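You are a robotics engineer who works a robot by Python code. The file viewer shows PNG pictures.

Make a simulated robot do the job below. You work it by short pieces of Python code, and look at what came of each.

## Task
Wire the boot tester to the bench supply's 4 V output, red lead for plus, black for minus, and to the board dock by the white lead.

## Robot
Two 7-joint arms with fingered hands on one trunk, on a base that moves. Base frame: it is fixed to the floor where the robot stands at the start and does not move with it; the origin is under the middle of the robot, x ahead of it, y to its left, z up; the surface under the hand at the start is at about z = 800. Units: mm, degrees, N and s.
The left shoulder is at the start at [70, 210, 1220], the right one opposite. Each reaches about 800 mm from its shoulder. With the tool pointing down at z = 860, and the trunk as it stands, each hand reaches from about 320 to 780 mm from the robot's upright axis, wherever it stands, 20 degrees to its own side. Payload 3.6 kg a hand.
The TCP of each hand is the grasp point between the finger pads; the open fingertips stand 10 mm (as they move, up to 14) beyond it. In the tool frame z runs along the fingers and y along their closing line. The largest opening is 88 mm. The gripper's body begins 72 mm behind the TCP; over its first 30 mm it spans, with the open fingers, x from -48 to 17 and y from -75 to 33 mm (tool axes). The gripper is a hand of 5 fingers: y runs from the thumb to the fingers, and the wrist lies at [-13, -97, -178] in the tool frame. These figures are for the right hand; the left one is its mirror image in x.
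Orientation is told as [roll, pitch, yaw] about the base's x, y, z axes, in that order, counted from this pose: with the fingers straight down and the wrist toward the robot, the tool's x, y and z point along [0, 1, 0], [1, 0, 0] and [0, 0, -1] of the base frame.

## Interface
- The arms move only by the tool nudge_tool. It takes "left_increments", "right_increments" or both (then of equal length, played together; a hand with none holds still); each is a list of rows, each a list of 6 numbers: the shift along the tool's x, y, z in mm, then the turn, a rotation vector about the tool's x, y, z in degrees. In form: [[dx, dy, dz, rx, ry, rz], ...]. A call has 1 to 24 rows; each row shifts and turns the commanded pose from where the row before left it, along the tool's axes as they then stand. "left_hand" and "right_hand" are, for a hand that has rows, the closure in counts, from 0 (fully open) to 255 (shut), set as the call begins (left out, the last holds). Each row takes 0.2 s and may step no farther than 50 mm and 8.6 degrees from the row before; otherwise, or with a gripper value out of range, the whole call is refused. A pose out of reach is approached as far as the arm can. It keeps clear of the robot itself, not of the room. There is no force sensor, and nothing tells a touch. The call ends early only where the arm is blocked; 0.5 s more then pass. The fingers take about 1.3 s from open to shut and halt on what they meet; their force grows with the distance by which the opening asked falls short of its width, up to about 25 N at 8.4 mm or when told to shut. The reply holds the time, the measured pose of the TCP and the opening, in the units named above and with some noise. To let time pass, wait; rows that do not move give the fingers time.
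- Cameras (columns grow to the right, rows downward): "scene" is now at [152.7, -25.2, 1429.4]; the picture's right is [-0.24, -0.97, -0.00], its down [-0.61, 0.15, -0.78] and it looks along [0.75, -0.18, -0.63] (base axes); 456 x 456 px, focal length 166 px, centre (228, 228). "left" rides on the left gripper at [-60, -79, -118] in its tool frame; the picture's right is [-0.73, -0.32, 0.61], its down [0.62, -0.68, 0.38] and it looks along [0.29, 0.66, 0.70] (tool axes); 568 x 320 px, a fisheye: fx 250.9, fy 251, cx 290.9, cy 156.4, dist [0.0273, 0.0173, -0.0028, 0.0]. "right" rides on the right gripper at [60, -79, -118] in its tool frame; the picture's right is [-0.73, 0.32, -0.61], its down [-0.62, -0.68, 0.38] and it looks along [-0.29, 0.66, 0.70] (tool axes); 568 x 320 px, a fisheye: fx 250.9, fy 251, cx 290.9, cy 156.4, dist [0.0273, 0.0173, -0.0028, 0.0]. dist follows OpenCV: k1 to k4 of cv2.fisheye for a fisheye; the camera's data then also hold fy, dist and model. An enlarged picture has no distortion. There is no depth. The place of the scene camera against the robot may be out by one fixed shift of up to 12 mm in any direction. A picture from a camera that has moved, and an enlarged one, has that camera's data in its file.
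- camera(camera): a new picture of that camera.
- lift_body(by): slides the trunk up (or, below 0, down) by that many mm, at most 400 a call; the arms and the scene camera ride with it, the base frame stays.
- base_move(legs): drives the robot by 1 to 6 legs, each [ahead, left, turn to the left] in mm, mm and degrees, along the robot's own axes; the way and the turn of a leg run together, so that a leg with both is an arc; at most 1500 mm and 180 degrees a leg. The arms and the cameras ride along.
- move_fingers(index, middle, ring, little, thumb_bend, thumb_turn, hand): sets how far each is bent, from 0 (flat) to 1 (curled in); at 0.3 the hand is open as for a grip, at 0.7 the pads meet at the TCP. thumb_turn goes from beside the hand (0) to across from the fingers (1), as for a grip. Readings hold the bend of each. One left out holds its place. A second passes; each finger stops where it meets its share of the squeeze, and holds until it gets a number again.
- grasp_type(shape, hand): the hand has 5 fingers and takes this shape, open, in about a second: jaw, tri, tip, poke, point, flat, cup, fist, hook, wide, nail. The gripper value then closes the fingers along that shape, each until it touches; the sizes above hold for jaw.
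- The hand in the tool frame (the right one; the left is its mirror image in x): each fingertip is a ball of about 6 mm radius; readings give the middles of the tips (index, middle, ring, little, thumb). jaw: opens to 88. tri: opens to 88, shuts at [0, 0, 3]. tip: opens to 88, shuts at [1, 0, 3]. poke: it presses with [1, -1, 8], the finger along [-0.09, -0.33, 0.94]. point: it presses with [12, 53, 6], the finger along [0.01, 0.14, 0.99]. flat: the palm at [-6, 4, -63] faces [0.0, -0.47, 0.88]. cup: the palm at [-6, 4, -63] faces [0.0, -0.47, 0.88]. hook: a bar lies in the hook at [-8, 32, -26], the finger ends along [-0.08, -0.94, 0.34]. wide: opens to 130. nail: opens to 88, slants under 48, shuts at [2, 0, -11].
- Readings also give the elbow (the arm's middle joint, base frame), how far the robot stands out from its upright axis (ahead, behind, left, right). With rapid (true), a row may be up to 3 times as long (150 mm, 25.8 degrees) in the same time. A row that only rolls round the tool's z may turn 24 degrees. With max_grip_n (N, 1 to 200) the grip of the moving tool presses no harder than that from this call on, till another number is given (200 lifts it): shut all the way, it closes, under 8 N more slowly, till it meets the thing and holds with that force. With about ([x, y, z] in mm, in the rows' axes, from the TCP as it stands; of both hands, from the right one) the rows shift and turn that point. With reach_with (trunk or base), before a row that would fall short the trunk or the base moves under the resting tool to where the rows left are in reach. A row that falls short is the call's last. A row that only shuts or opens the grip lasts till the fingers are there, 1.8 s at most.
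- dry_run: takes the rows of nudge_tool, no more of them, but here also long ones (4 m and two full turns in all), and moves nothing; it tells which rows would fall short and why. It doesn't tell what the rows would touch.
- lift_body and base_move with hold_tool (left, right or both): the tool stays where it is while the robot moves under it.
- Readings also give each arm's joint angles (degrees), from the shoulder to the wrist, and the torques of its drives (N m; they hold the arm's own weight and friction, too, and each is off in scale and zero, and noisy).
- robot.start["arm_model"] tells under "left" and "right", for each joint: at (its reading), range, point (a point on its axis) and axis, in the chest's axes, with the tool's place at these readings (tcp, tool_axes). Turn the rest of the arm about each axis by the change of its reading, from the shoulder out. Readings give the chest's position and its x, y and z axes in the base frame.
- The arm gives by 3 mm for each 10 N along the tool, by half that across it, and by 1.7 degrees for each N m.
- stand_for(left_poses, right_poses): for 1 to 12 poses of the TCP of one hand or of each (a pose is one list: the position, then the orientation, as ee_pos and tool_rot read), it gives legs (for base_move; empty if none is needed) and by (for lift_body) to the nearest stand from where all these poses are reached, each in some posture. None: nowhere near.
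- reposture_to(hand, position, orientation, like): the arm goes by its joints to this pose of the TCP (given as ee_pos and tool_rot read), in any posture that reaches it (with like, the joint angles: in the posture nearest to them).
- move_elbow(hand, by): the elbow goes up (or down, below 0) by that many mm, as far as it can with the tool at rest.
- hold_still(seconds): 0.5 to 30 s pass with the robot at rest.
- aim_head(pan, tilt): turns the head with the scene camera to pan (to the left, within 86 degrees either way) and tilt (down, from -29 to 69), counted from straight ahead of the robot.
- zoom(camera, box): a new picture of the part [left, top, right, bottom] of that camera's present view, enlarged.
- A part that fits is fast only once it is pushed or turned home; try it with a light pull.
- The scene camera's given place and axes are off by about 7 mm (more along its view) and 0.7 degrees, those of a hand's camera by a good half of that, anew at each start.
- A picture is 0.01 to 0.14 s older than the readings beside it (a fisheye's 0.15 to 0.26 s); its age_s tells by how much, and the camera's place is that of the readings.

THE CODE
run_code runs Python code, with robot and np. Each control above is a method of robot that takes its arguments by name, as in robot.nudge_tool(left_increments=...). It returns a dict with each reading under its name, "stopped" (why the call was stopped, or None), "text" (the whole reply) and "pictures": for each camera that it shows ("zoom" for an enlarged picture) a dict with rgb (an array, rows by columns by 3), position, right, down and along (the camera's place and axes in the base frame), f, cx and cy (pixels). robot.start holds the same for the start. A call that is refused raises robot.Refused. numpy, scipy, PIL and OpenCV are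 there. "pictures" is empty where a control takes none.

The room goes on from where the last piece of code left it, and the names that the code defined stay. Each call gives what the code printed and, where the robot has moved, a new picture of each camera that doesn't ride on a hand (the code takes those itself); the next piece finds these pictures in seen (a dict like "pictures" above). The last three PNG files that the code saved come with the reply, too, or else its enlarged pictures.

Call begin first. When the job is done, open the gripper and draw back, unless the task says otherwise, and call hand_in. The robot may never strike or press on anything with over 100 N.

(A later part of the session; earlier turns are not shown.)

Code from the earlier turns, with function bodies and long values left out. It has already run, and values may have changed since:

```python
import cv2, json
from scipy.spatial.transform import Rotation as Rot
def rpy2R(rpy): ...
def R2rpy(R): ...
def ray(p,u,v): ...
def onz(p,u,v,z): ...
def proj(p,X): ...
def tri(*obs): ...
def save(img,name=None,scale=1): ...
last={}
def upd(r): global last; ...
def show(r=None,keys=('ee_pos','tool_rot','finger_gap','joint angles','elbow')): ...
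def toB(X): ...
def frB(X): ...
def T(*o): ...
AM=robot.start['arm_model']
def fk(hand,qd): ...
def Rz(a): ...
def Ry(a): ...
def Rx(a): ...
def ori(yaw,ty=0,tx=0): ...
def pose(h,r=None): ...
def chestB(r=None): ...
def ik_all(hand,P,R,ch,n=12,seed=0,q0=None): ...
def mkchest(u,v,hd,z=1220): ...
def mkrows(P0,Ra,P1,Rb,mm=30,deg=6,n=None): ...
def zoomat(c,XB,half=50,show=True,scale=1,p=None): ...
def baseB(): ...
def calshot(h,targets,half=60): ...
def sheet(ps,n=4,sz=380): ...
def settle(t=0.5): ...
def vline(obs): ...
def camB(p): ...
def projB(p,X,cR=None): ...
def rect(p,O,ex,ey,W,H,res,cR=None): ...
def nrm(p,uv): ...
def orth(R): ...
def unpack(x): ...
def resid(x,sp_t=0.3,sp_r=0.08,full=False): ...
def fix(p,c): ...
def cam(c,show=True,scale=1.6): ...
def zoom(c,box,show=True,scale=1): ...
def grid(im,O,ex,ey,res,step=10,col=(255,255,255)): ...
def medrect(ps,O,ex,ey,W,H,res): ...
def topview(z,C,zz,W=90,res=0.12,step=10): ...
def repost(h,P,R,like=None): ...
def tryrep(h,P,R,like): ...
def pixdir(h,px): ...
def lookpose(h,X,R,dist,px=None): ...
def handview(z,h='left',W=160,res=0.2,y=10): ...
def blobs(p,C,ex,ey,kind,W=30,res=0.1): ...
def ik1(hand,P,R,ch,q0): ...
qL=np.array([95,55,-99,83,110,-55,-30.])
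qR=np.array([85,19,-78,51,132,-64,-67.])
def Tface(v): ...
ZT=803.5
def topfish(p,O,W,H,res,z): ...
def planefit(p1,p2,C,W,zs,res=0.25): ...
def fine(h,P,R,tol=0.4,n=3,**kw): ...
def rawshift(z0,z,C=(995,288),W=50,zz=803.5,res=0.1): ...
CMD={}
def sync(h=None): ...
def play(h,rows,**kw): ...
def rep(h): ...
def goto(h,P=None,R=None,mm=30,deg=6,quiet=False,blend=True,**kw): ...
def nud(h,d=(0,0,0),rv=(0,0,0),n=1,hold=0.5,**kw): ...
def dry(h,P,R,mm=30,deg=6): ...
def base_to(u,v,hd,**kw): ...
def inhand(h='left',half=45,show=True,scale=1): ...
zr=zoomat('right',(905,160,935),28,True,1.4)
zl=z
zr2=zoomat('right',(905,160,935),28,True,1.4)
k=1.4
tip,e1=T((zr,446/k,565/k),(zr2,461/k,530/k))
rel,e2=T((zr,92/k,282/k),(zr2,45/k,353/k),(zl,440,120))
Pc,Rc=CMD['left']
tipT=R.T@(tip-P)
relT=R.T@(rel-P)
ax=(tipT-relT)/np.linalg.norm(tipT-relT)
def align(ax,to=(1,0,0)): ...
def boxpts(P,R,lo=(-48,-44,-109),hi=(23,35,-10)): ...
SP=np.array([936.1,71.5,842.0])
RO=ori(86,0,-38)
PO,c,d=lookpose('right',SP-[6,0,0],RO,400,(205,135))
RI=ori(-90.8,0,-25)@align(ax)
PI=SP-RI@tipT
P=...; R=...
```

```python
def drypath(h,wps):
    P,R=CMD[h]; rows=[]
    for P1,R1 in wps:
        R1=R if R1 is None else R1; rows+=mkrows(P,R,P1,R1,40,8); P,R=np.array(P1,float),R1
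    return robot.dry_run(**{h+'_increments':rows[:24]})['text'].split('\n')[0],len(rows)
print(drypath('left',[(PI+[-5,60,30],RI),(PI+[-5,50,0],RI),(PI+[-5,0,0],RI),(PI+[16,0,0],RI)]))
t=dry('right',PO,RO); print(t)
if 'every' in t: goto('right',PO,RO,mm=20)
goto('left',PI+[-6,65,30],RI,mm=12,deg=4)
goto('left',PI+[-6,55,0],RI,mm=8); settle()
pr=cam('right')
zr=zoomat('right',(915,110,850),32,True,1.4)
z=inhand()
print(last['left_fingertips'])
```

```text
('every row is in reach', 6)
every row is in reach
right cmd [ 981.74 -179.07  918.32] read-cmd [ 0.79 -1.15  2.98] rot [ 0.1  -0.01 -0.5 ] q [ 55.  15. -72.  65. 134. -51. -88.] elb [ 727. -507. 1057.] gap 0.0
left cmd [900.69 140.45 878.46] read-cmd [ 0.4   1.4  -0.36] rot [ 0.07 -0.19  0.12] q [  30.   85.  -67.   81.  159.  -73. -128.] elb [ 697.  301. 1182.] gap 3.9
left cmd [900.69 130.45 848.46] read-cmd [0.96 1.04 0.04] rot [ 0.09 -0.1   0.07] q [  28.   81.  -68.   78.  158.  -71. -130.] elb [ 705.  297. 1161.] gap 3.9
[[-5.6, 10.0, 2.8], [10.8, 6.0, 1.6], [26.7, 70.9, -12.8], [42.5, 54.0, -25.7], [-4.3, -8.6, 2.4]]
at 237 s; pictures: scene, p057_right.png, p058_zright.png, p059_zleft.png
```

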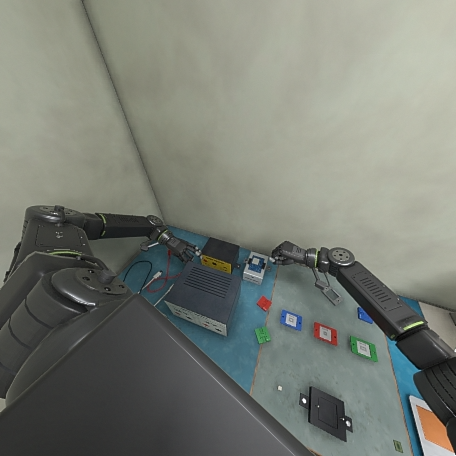

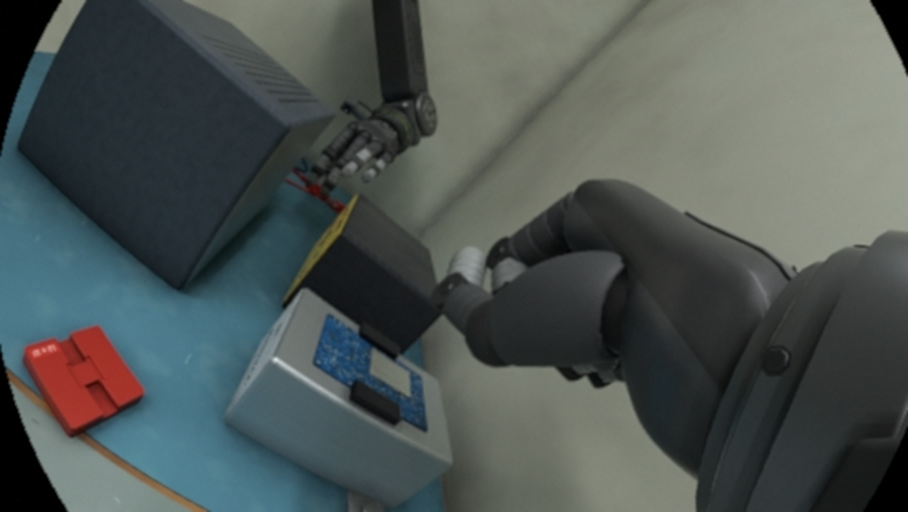

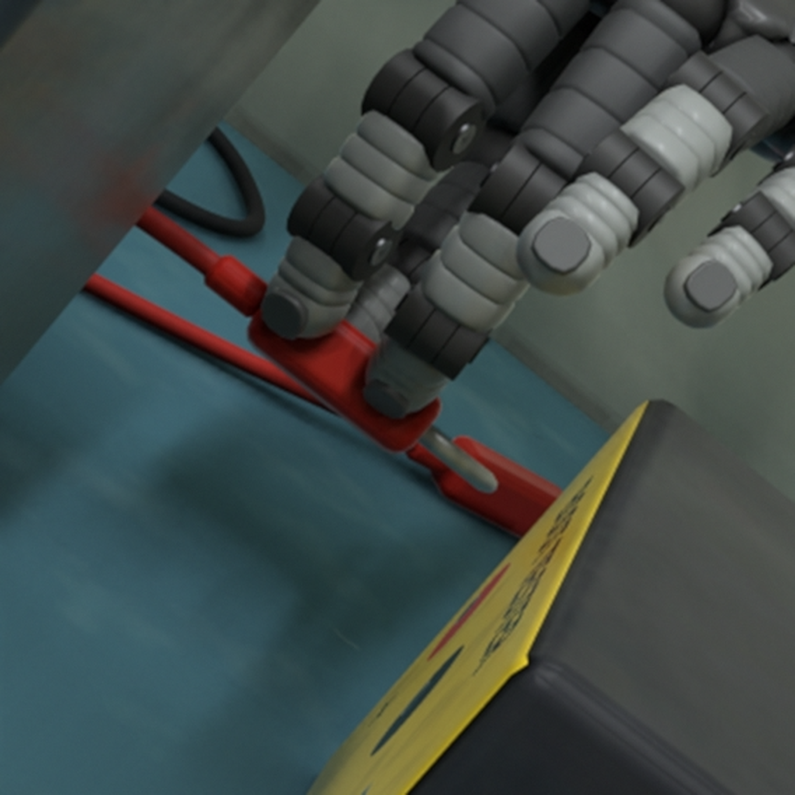

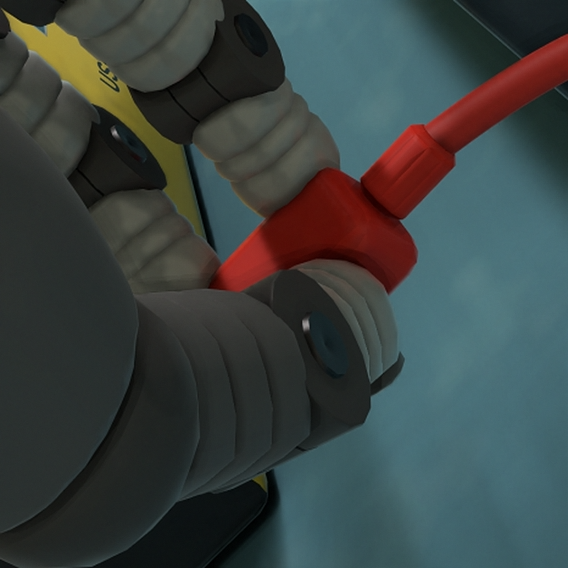

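```python
def upright(z,XB,width=90,N=800,up=(0,0,1)):
    o,Rc=camB(z); a=np.array(XB,float)-o; D=np.linalg.norm(a); a/=D
    r_=np.cross(a,up); r_/=np.linalg.norm(r_); d_=np.cross(a,r_); f=N*D/width
    j,i=np.meshgrid(np.arange(N)+.5,np.arange(N)+.5)
    X=o+100*(a+((j-N/2)/f)[...,None]*r_+((i-N/2)/f)[...,None]*d_)
    uv,_=projB(z,X); uv=(uv-0.5).astype(np.float32)
    im=cv2.remap(z['rgb'],uv[...,0],uv[...,1],cv2.INTER_CUBIC)
    return dict(rgb=im,position=z['position'],right=frB(r_),down=frB(d_),along=frB(a),f=f,cx=N/2,cy=N/2,fixed=True,cam=z.get('cam'))
def look(c,XB,width=90,N=800,show=True,up=(0,0,1),gain=1.0):
    p=cam(c,False); D=np.linalg.norm(frB(XB)-p['position'])
    half=max(int(0.62*width/D*p['f']),12)
    u=upright(zoomat(c,XB,half,False,p=p),XB,width,N,up)
    if gain!=1: u['rgb']=np.clip(u['rgb'].astype(float)*gain,0,255).astype(np.uint8)
    if show: save(u['rgb'],'u'+c)
    return u
PLUG={'ban':dict(pin=(14,3.6,3.6),body=(30,11,11),rel=(9,6,6)),'A':dict(pin=(10,12,4.5),body=(30,16,8.5),rel=(9,6,6)),'C':dict(pin=(7,8.3,2.6),body=(25,12,7),rel=(9,6,6))}
def plugedges(kind):
    E=[];x0=0
    for part in ('pin','body','rel'):
        L,w,h=PLUG[kind][part]; x1=x0-L
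        if kind=='ban' and part=='pin' or part=='rel':
            E.append(((x0,0,0),(x1,0,0)))
            for xx in (x0,x1):
                cs=[(xx,w/2*np.cos(a),w/2*np.sin(a)) for a in np.linspace(0,2*np.pi,13)]; E+=list(zip(cs[:-1],cs[1:]))
        else:
            for a in (-1,1):
                for b in (-1,1): E.append(((x0,a*w/2,b*h/2),(x1,a*w/2,b*h/2)))
                for xx in (x0,x1): E+= [((xx,a*w/2,-h/2),(xx,a*w/2,h/2)),((xx,-w/2,a*h/2),(xx,w/2,a*h/2))]
        x0=x1
    return np.array(E,float)
def overlay(p,tip,Rp,kind='ban',marks=(),col=(0,255,0)):
    im=p['rgb'].copy()
    if tip is not None:
        uv,_=projB(p,tip+plugedges(kind)@Rp.T)
        for a,b in uv: cv2.line(im,tuple(np.round((a-.5)*8).astype(int)),tuple(np.round((b-.5)*8).astype(int)),col,1,cv2.LINE_AA,3)
    for X in marks:
        a=projB(p,np.array(X,float))[0]; cv2.drawMarker(im,tuple(np.round(a).astype(int)),(0,255,255),cv2.MARKER_CROSS,10,1)
    return im
RpT=align(ax).T
P,R=CMD['left']; tipW=P+R@tipT
ur=look('right',tipW-[20,15,0],100,show=False); save(overlay(ur,tipW,R@RpT,marks=[SP]),'r')
ul=look('left',P+R@[0,0,5.],70,show=False); save(overlay(ul,tipW,R@RpT,marks=[SP]),'l')
```

```text
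at 237 s; pictures: p060_r.png, p061_l.png
```

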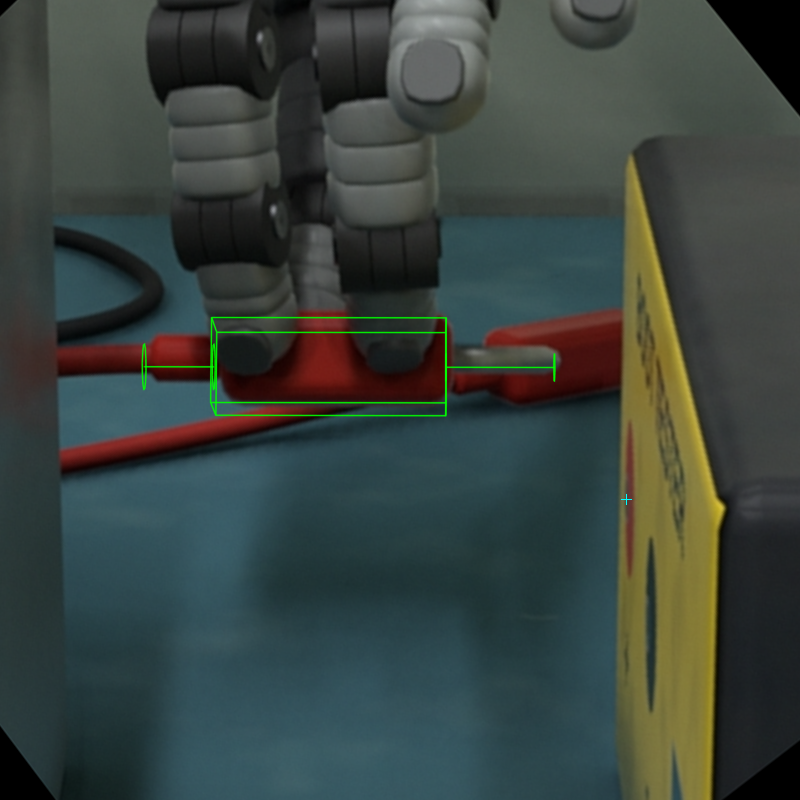

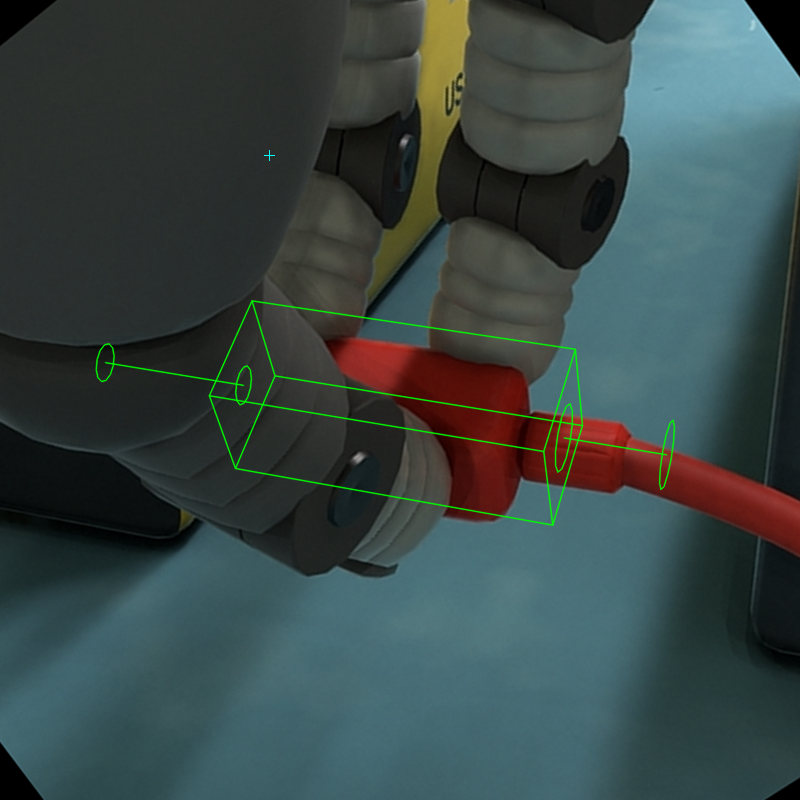

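```python
print(T((ur,146,358),(ul,626,458)), P+R@relT)
print([ (P+R@np.array(t)).round() for t in last['left_fingertips']])
goto('left',PI+[-5,25,0],RI,mm=5); settle()
ur=look('right',SP-[25,0,-5],100)
goto('left',PI+[-5,0,0],RI,mm=5); settle()
print(last['left_fingertips'])
P,R=CMD['left']; tipW=P+R@tipT
ur=look('right',SP-[25,0,-5],100,show=False); save(overlay(ur,tipW,R@RpT,marks=[SP]),'r')
P,R=pose('left'); ul=look('left',P+R@[0,0,5.],90,show=False); save(overlay(ul,P+R@tipT,R@RpT,marks=[SP]),'l')
```

```text
(array([879.03, 130.43, 842.61]), [1.5, 1.5]) [878.41 127.64 842.  ]
[array([894., 122., 850.]), array([911., 123., 850.]), array([915.,  69., 891.]), array([934.,  87., 897.]), array([898., 138., 842.])]
left cmd [901.69 100.45 848.46] read-cmd [-1.36  0.87  0.34] rot [ 0.09 -0.1   0.07] q [  28.   81.  -67.   84.  157.  -66. -127.] elb [ 708.  293. 1159.] gap 3.9
left cmd [901.69  75.45 848.46] read-cmd [-1.46  3.31 -0.76] rot [ 0.22  0.06 -0.01] q [  29.   80.  -67.   87.  155.  -62. -124.] elb [ 708.  293. 1155.] gap 3.6
[[-7.0, 8.1, 1.6], [10.8, 6.0, 1.6], [26.7, 70.9, -12.8], [42.5, 54.0, -25.7], [-4.8, -10.2, 2.2]]
at 242 s; pictures: scene, p062_uright.png, p063_r.png, p064_l.png
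```

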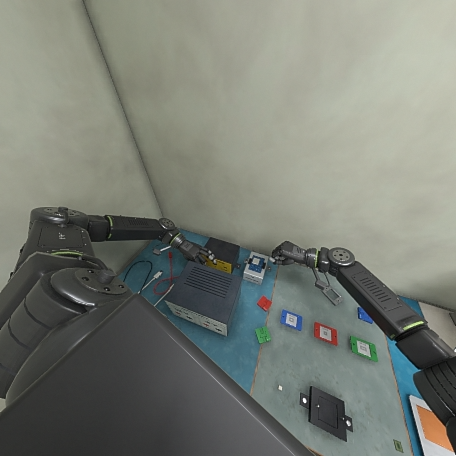

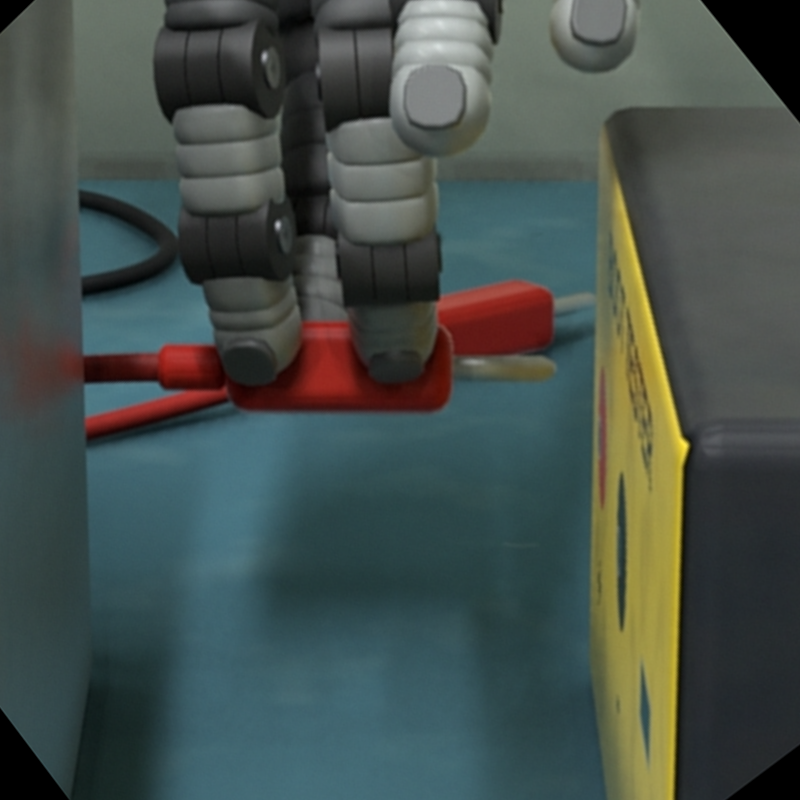

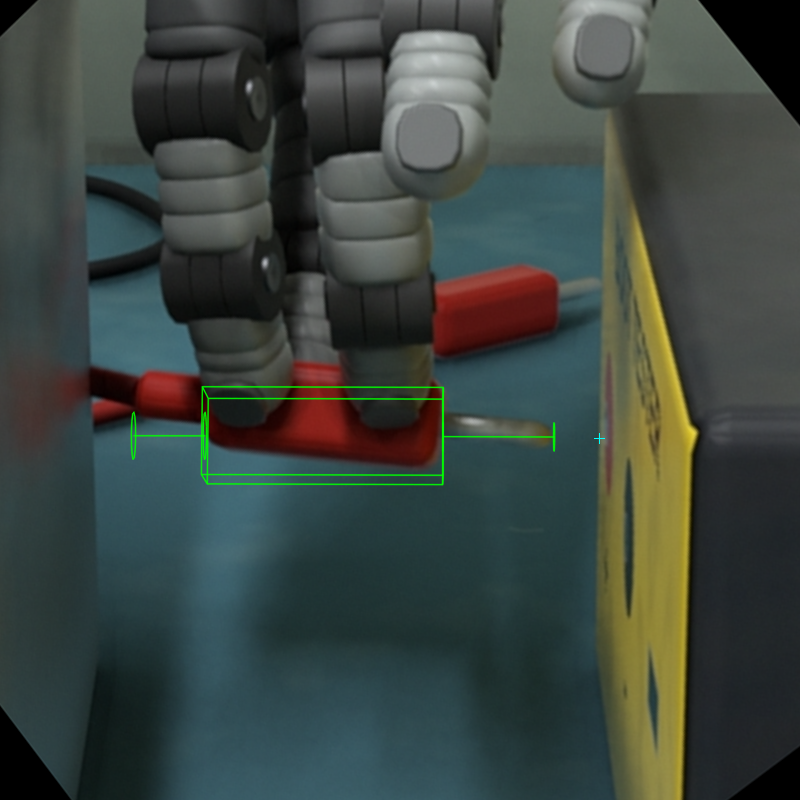

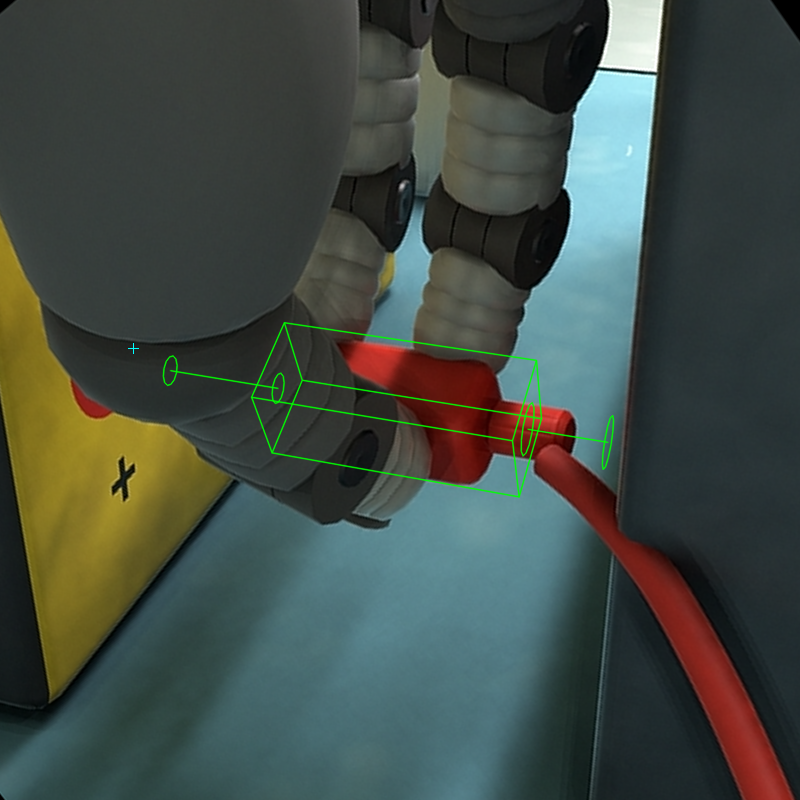

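```python
print(last['left_joint torques'])
goto('left',PI+[-4,14,0],RI,mm=5); settle()
print(last['left_fingertips'],last['left_joint torques'])
P,R=pose('left'); ul=look('left',P+R@[-10,0,5.],110,show=False); save(overlay(ul,P+R@tipT,R@RpT,marks=[SP]),'l')
pl=cam('left')
ur=look('right',SP-[25,0,-5],100)
```

```text
[9.46, 6.38, 6.97, 1.25, 1.94, 0.7, -0.24]
left cmd [902.69  89.45 848.46] read-cmd [ 0.74 -3.84 -0.86] rot [0.05 0.19 0.05] q [  28.   80.  -66.   85.  156.  -64. -125.] elb [ 711.  292. 1153.] gap 0.0
[[-6.3, 5.1, 1.2], [8.9, -1.5, -3.5], [26.6, 81.2, -19.3], [44.7, 64.3, -30.1], [0.3, 2.3, -1.7]] [6.3, 9.44, 3.65, -0.08, 0.58, -0.25, -0.12]
at 245 s; pictures: scene, p065_l.png, p066_left.png, p067_uright.png
```

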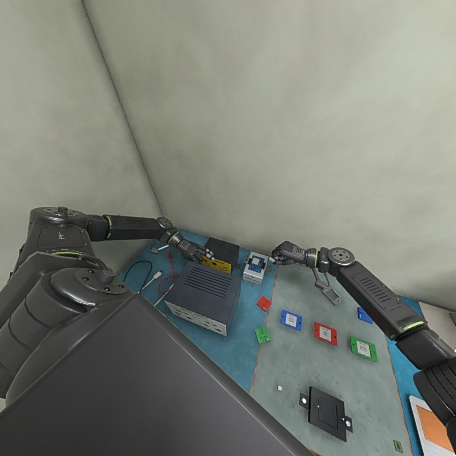

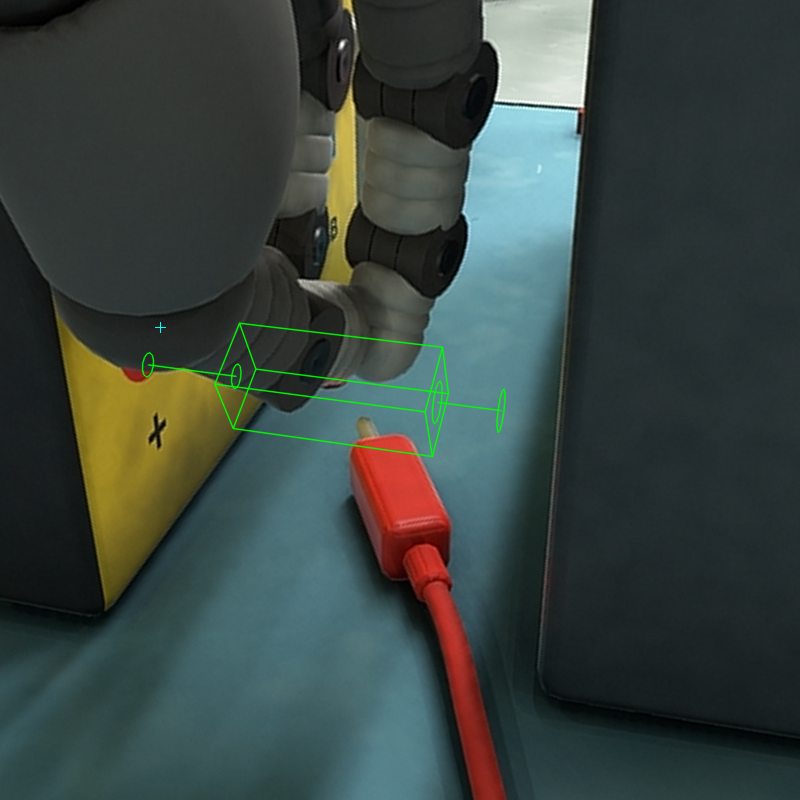

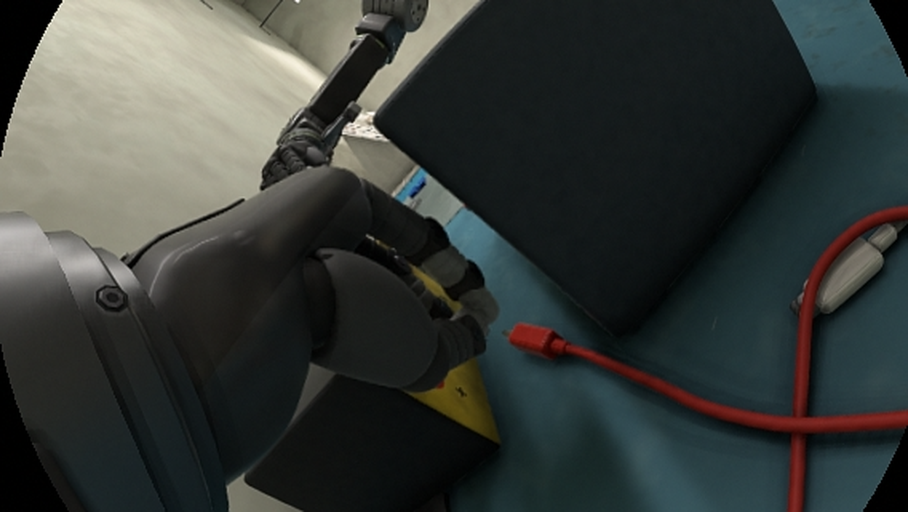

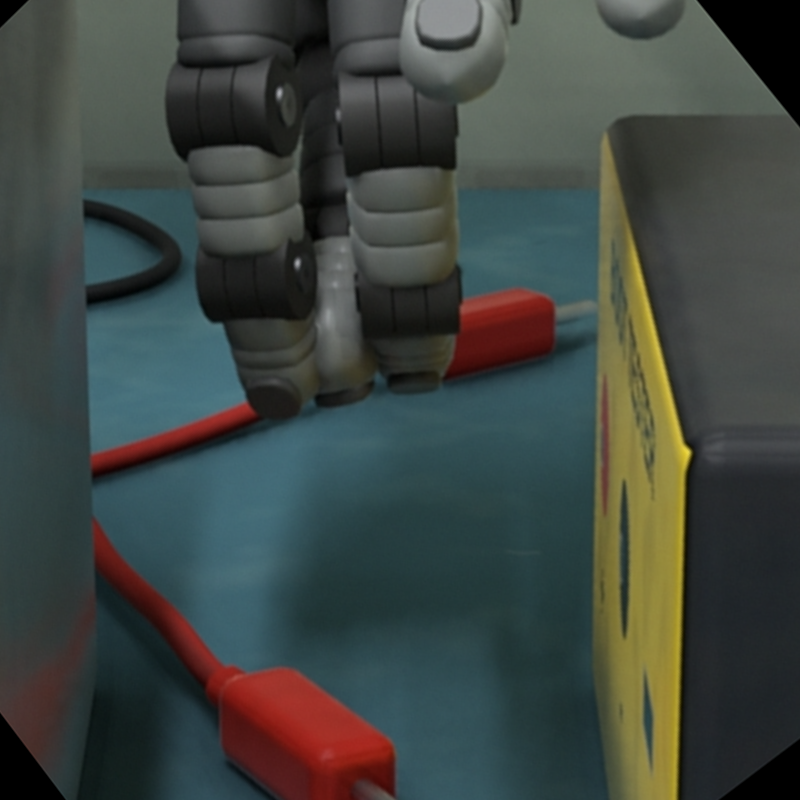

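```python
settle(); rep('left'); sync('left')
print(last['left_fingertips'])
Rp=ori(-90,0,-25)
goto('left',(893,72,868),Rp,mm=6,deg=3); settle()
pr0=cam('right',False); uv=proj(pr0,frB((872,60,880))); box=[round(uv[0]-35),round(uv[1]-35),round(uv[0]+35),round(uv[1]+35)]
uv=proj(pr0,frB((870,-105,915))); box2=[round(uv[0]-20),round(uv[1]-20),round(uv[0]+20),round(uv[1]+20)]
z0=zoom('right',box,False); z20=zoom('right',box2,False)
u0=upright(z0,(872,60,880),100); save(u0['rgb'],'before')
print(last['left_joint torques'])
```

```text
left cmd [902.69  89.45 848.46] read-cmd [ 1.05 -3.51 -0.66] rot [0.05 0.19 0.05] q [  28.   80.  -66.   85.  156.  -64. -125.] elb [ 711.  292. 1153.] gap 0.0
[[-6.3, 5.1, 1.2], [8.9, -1.5, -3.5], [26.6, 81.2, -19.3], [44.7, 64.3, -30.1], [0.3, 2.3, -1.7]]
left cmd [893.  72. 868.] read-cmd [0.18 2.2  2.  ] rot [-0.1   0.18  0.12] q [  25.   86.  -66.   96.  163.  -54. -121.] elb [ 694.  304. 1181.] gap 0.0
[5.31, 8.7, 3.79, 0.08, 0.44, -0.35, -0.13]
at 247 s; pictures: scene, p068_before.png
```

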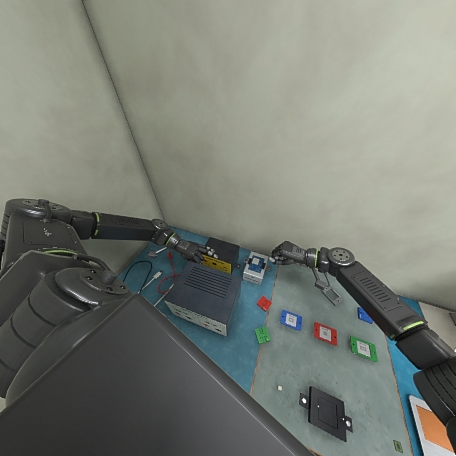

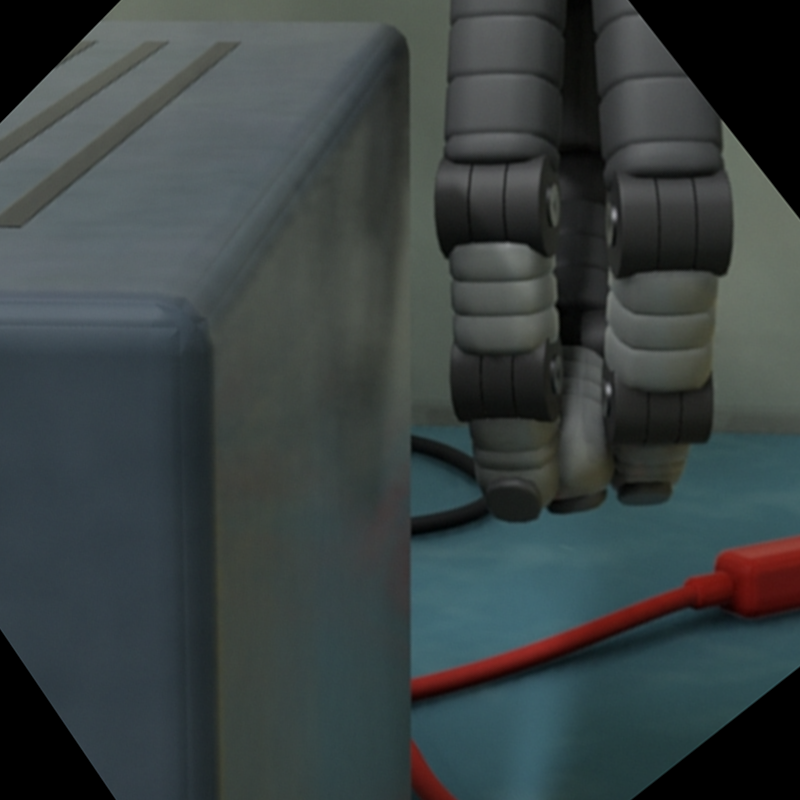

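```python
def tq(h,n=4):
    return np.mean([upd(robot.hold_still(seconds=0.5))[h+'_joint torques'] for i in range(n)],0)
def jac(h,X):
    m=AM[h]; qd=last[h+'_joint angles']; cp,cR=chestB(); Rm=np.eye(3); t=np.zeros(3); J=[]
    for i in range(7):
        p=np.array(m['point'][i]); a=np.array(m['axis'][i]); a=a/np.linalg.norm(a)
        pw=cp+cR@(Rm@p+t); aw=cR@Rm@a; J.append(np.cross(aw,(np.array(X)-pw)/1000))
        Ri=Rot.from_rotvec(a*np.radians(qd[i]-m['at'][i])).as_matrix(); t=t+Rm@(p-Ri@p); Rm=Rm@Ri
    return np.array(J)
def force(h,dt,X=None):
    X=pose(h)[0] if X is None else X; w=1/np.array([.6,.6,.4,.3,.08,.08,.05])
    return np.linalg.lstsq(jac(h,X)*w[:,None],dt*w,rcond=None)[0]
def imshift(a,b):
    f=lambda p:(lambda g:cv2.GaussianBlur(g,(0,0),2)-cv2.GaussianBlur(g,(0,0),15))(cv2.cvtColor(p,cv2.COLOR_RGB2GRAY).astype(np.float32))
    M=np.eye(2,3,dtype=np.float32)
    try: cc,M=cv2.findTransformECC(f(a),f(b),M,cv2.MOTION_TRANSLATION,(3,100,1e-5),None,5)
    except Exception as e: return None
    return M[:,2]
nud('left',(-2,0,0)); t0=tq('left',3)
ua=upright(zoom('right',box,False),(872,60,880),100)['rgb']
for i in range(9):
    nud('left',(-2,0,0)); t1=tq('left',2); P=pose('left')[0]
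    F=force('left',t1-t0,P+[-15,-15,35]); z1=zoom('right',box,False); z1.update({k_:z0[k_] for k_ in ('position','right','down','along')}); ub=upright(z1,(872,60,880),100)['rgb']
    sh=imshift(ua[20:420,20:380],ub[20:420,20:380])
    print(i,'cmd',CMD['left'][0],'read-cmd',P-CMD['left'][0],'F',F,'supply shift px',sh,last['left_fingertips'][0])
    if abs(F[0])>22 or (P-CMD['left'][0])[0]>5.5 or (sh is not None and abs(sh[0])>15): break
save(ub,'after')
```

```text
0 cmd [889.07  72.88 868.8 ] read-cmd [ 0.31  0.33 -0.2 ] F [0.26 0.53 0.12] supply shift px [-0.07 -0.33] [-6.3, 5.1, 1.2]
1 cmd [887.07  72.88 868.8 ] read-cmd [-1.21 -0.24  0.3 ] F [-0.52  0.91  0.26] supply shift px [ 0.46 -0.88] [-6.3, 5.1, 1.2]
2 cmd [885.07  72.88 868.8 ] read-cmd [ 0.76 -0.15 -0.5 ] F [-2.44  0.17  0.15] supply shift px [ 0.38 -2.  ] [-6.3, 5.1, 1.2]
3 cmd [883.07  72.88 868.8 ] read-cmd [ 2.02  0.11 -0.7 ] F [-6.02 -0.22  0.61] supply shift px [ 1.24 -4.21] [-6.3, 5.1, 1.2]
4 cmd [881.07  72.88 868.8 ] read-cmd [ 2.81  0.19 -0.6 ] F [-10.47   1.06   1.31] supply shift px [ 3.66 -6.98] [-6.3, 5.1, 1.2]
5 cmd [879.07  72.88 868.8 ] read-cmd [ 4.26  0.52 -0.8 ] F [-13.16   1.67   0.11] supply shift px [ 4.46 -7.84] [-5.8, 5.9, 1.6]
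6 cmd [877.07  72.88 868.8 ] read-cmd [5.46 2.67 0.8 ] F [-14.53  -2.09   1.34] supply shift px [-8.42  6.75] [-6.0, 5.5, 1.6]
7 cmd [875.07  72.88 868.8 ] read-cmd [4.63 2.26 0.5 ] F [-14.97  -3.41  -0.39] supply shift px [-16.33  15.24] [-6.0, 5.5, 1.6]
at 266 s; pictures: scene, p069_after.png
```

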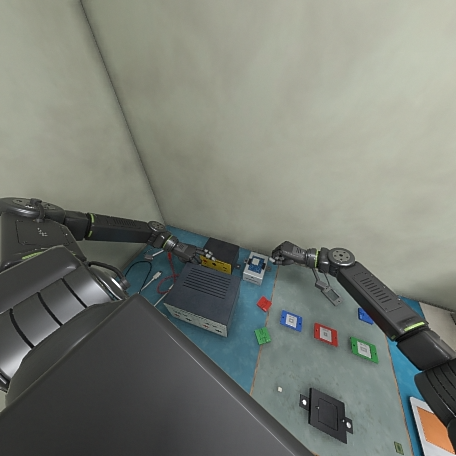

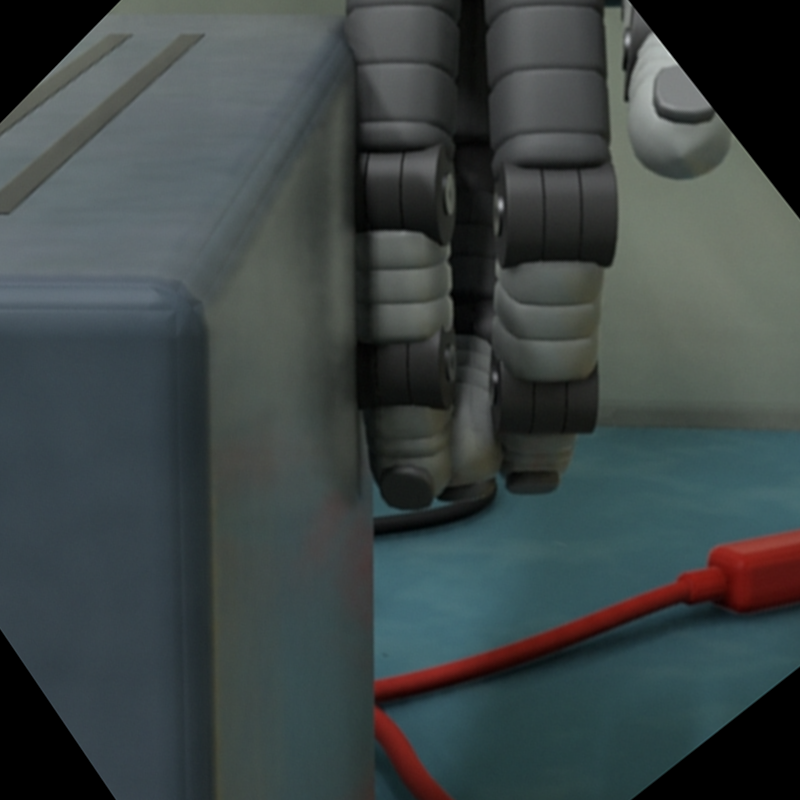

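```python
nud('left',(12,0,0),n=8); rep('left')
z1=zoom('right',box,False); ub=upright(z1,(872,60,880),100); save(ub['rgb'],'released')
upd(robot.aim_head(pan=25,tilt=50))
zs=zoomat('scene',(820,40,850),70,True,1.8)
print(last['left_joint angles'])
```

```text
left cmd [887.07  72.88 868.8 ] read-cmd [ 0.2   0.28 -0.1 ] rot [-0.26  0.11 -0.13] q [  -2.   86.  -38.   97.  160.  -54. -120.] elb [ 684.  306. 1179.] gap 0.0
[-1.8, 85.8, -38.5, 96.6, 160.4, -53.7, -119.9]
at 270 s; pictures: scene, p070_released.png, p071_zscene.png
```

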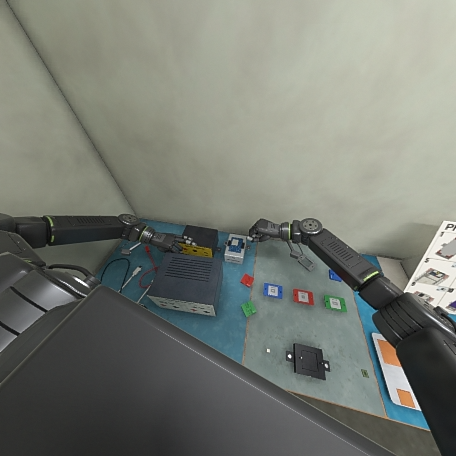

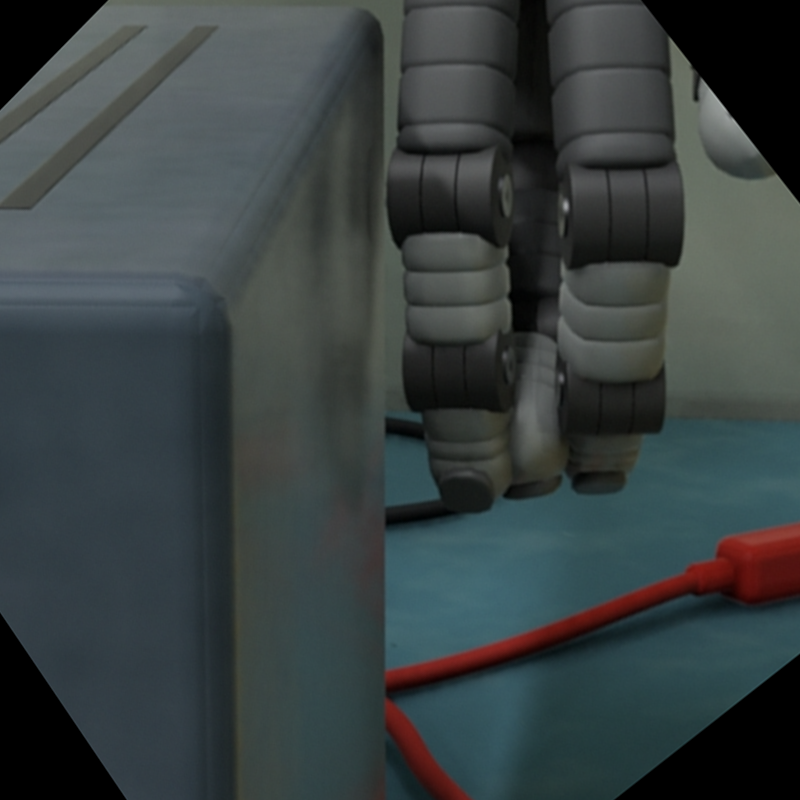

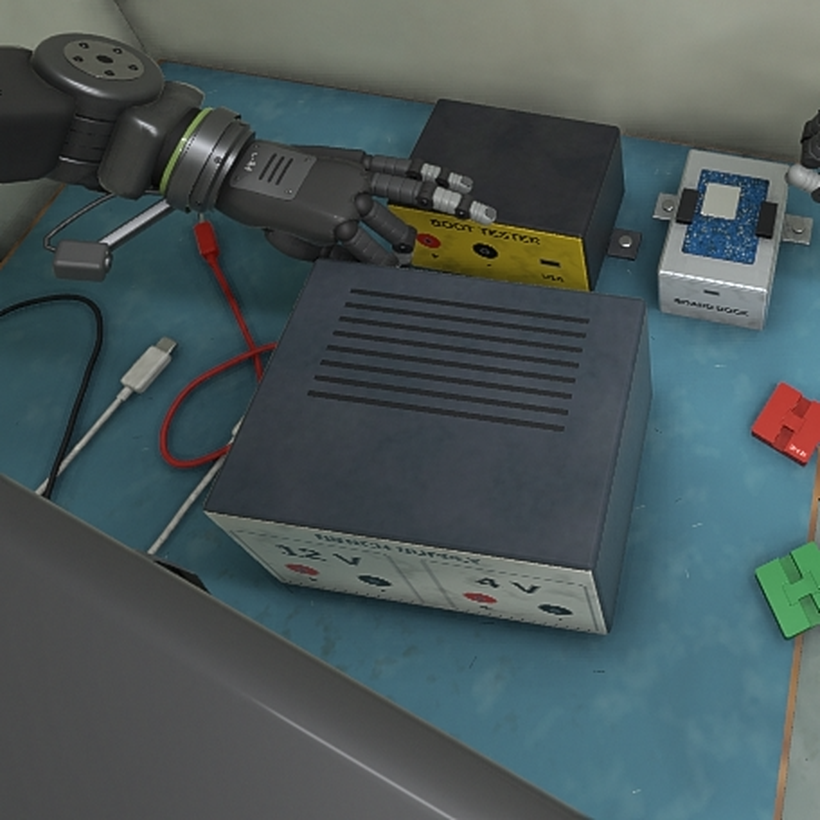

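```python
goto('left',(897,75,880),mm=8,quiet=True)
goto('left',(900,80,990),ori(-75,0,-15),mm=15)
upd(robot.grasp_type(shape='tri',hand='left'))
goto('right',(900,-330,1020),ori(80,0,-25),mm=25)
print(dry('left',(760,320,1000),ori(0,0,20)))
goto('left',(800,250,1010),ori(-20,0,10),mm=25)
goto('left',(760,310,1000),ori(0,0,20),mm=25); settle()
print(last['stands out'])
pl=cam('left')
save(topfish(pl,(1020,420),380,430,0.4,ZT+2),'map')
```

```text
left cmd [900.  80. 990.] read-cmd [-0.4   0.44  0.  ] rot [-0.12  0.07 -0.13] q [ 35. 107. -63. 118. 156. -39. -92.] elb [ 638.  315. 1281.] gap 0.0
right cmd [ 900. -330. 1020.] read-cmd [ 1.52 -2.75  2.1 ] rot [0.03 0.18 0.18] q [ 69.  51. -77. 105. 127. -49. -62.] elb [ 637. -652. 1148.] gap 0.0
every row is in reach
left cmd [ 800.  250. 1010.] read-cmd [-1.18 -0.23 -1.9 ] rot [-0.2  -0.25  0.02] q [ 35. 140. -78. 130. 135. -21. -43.] elb [ 528.  257. 1404.] gap 86.6
left cmd [ 760.  310. 1000.] read-cmd [ 0.78  2.1  -1.  ] rot [-0.28 -0.1  -0.1 ] q [ 26. 141. -81. 123. 136. -22. -29.] elb [ 555.  247. 1419.] gap 86.6
[531.0, 267.0, 599.0, 500.0]
at 280 s; pictures: scene, p072_left.png, p073_map.png
```

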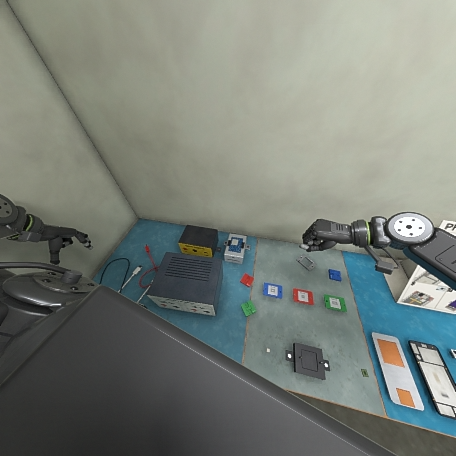

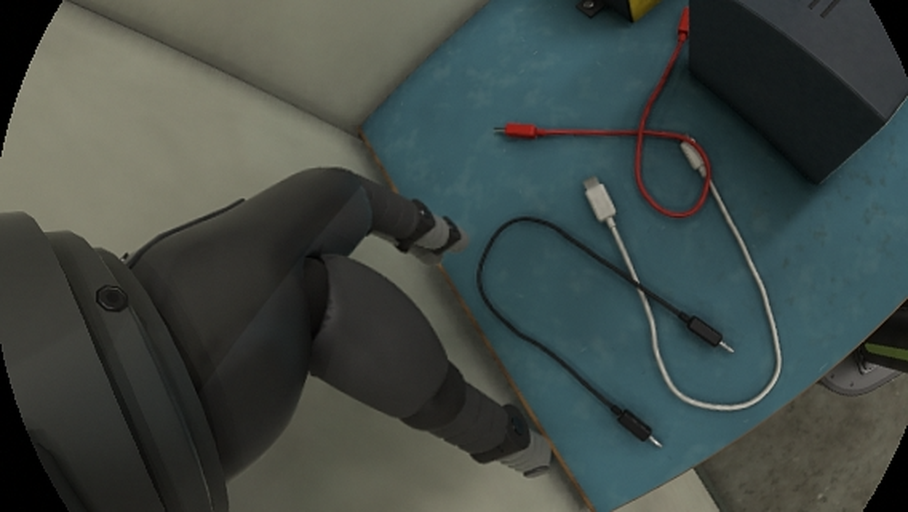

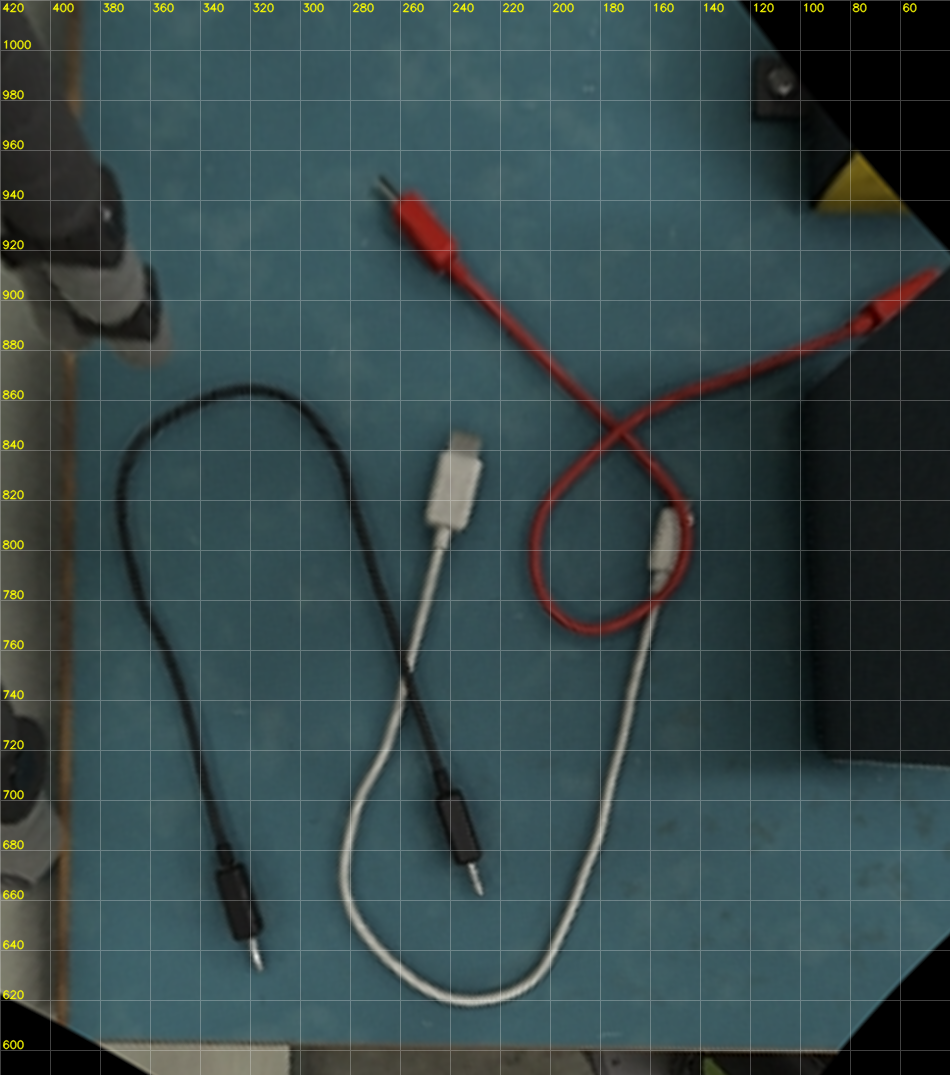

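```python
def plen(pts,res=0.4): p=np.array(pts,float)*res; return np.linalg.norm(np.diff(p,axis=0),axis=1).sum()
print('black',plen([(223,845),(205,775),(190,715),(170,660),(145,605),(128,555),(120,505),(126,460),(150,427),(195,402),(240,389),(275,393),(305,410),(335,450),(352,505),(378,590),(408,675),(440,768)]))
print('white',plen([(441,548),(425,605),(408,675),(385,755),(358,805),(346,860),(348,905),(370,945),(410,980),(445,997),(480,1001),(520,990),(550,960),(575,905),(600,835),(620,750),(640,665),(657,595)]))
print('red',plen([(465,275),(540,350),(620,430),(670,487),(688,530),(680,570),(655,603),(620,626),(585,630),(555,615),(537,575),(537,530),(555,492),(620,432),(680,398),(760,370),(850,330)]))
u=look('left',(800,180,808),130,up=(1,0,0))
u=look('left',(820,330,808),150,up=(1,0,0))
```

```text
black 398.2741096264324
white 404.3658553330722
red 402.42553844621654
at 280 s; pictures: p074_uleft.png, p075_uleft.png
```

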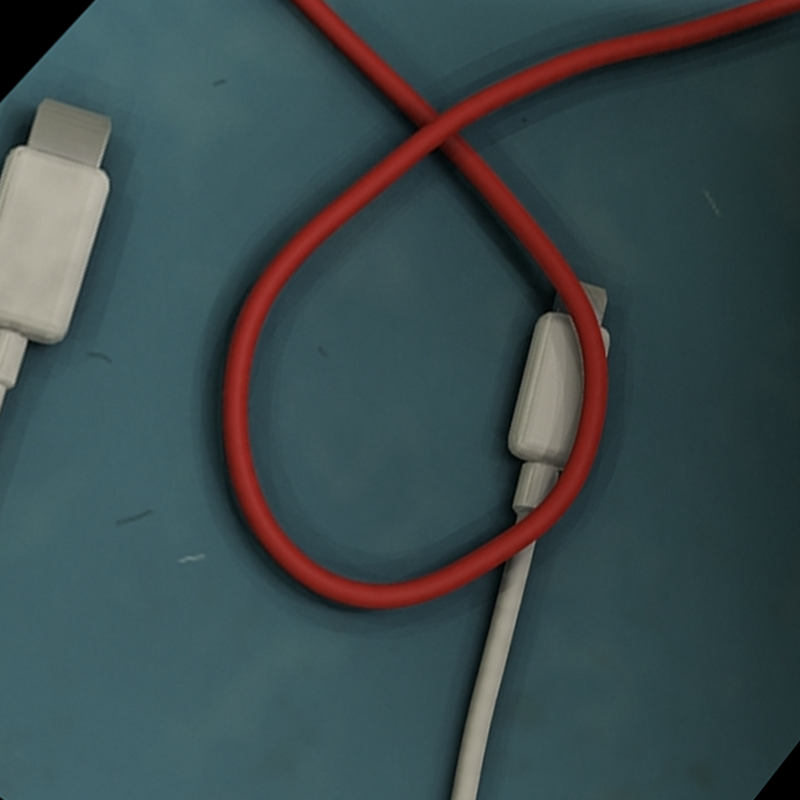

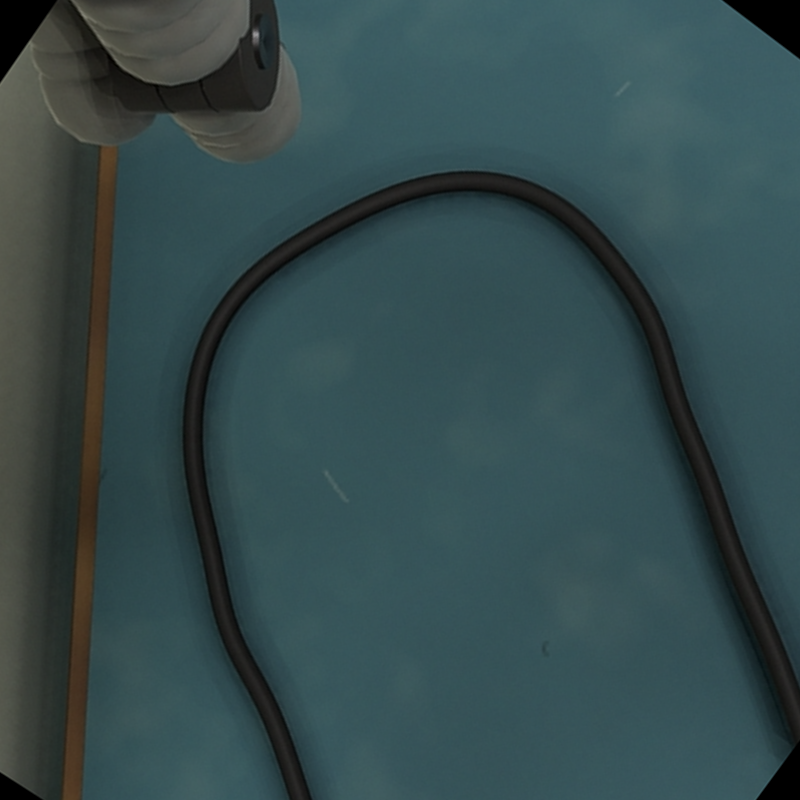

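```python
goto('left',(780,260,1030),ori(0,0,5),mm=25)
upd(robot.grasp_type(shape='tri',hand='right'))
RPu=ori(90,12,0)
print(drypath('right',[((900,-200,1020),ori(90,5,-10)),((892,-22,1000),RPu),((892,-22,860),RPu),((840,-22,860),RPu)]))
goto('right',(900,-200,1020),ori(90,5,-10),right_hand=245)
goto('right',(892,-22,1000),RPu); settle()
print(last['right_fingertips'])
pr=cam('right')
save(topfish(pr,(960,140),290,300,0.35,923),'top')
```

```text
left cmd [ 780.  260. 1030.] read-cmd [ 0.7  -0.89  1.1 ] rot [-0.   0.4  0.1] q [ 71. 147. -87. 136.  93. -41.   4.] elb [ 416.  255. 1299.] gap 86.6
('every row is in reach', 15)
right cmd [ 900. -200. 1020.] read-cmd [ 1.95 -0.53 -1.3 ] rot [-0.26 -0.07  0.17] q [ 83.  25. -89.  97. 117. -53. -41.] elb [ 750. -560. 1185.] gap 39.8
right cmd [ 892.  -22. 1000.] read-cmd [ 0.06  2.68 -1.9 ] rot [-0.1  0.2  0.2] q [ 86. -12. -94.  68. 115. -57. -29.] elb [ 796. -374. 1195.] gap 3.7
[[6.3, 6.9, 2.3], [-8.6, 8.0, 4.7], [-21.2, -6.4, -46.5], [-30.6, -6.4, -51.4], [0.4, -9.0, 1.2]]
at 286 s; pictures: scene, p076_right.png, p077_top.png
```

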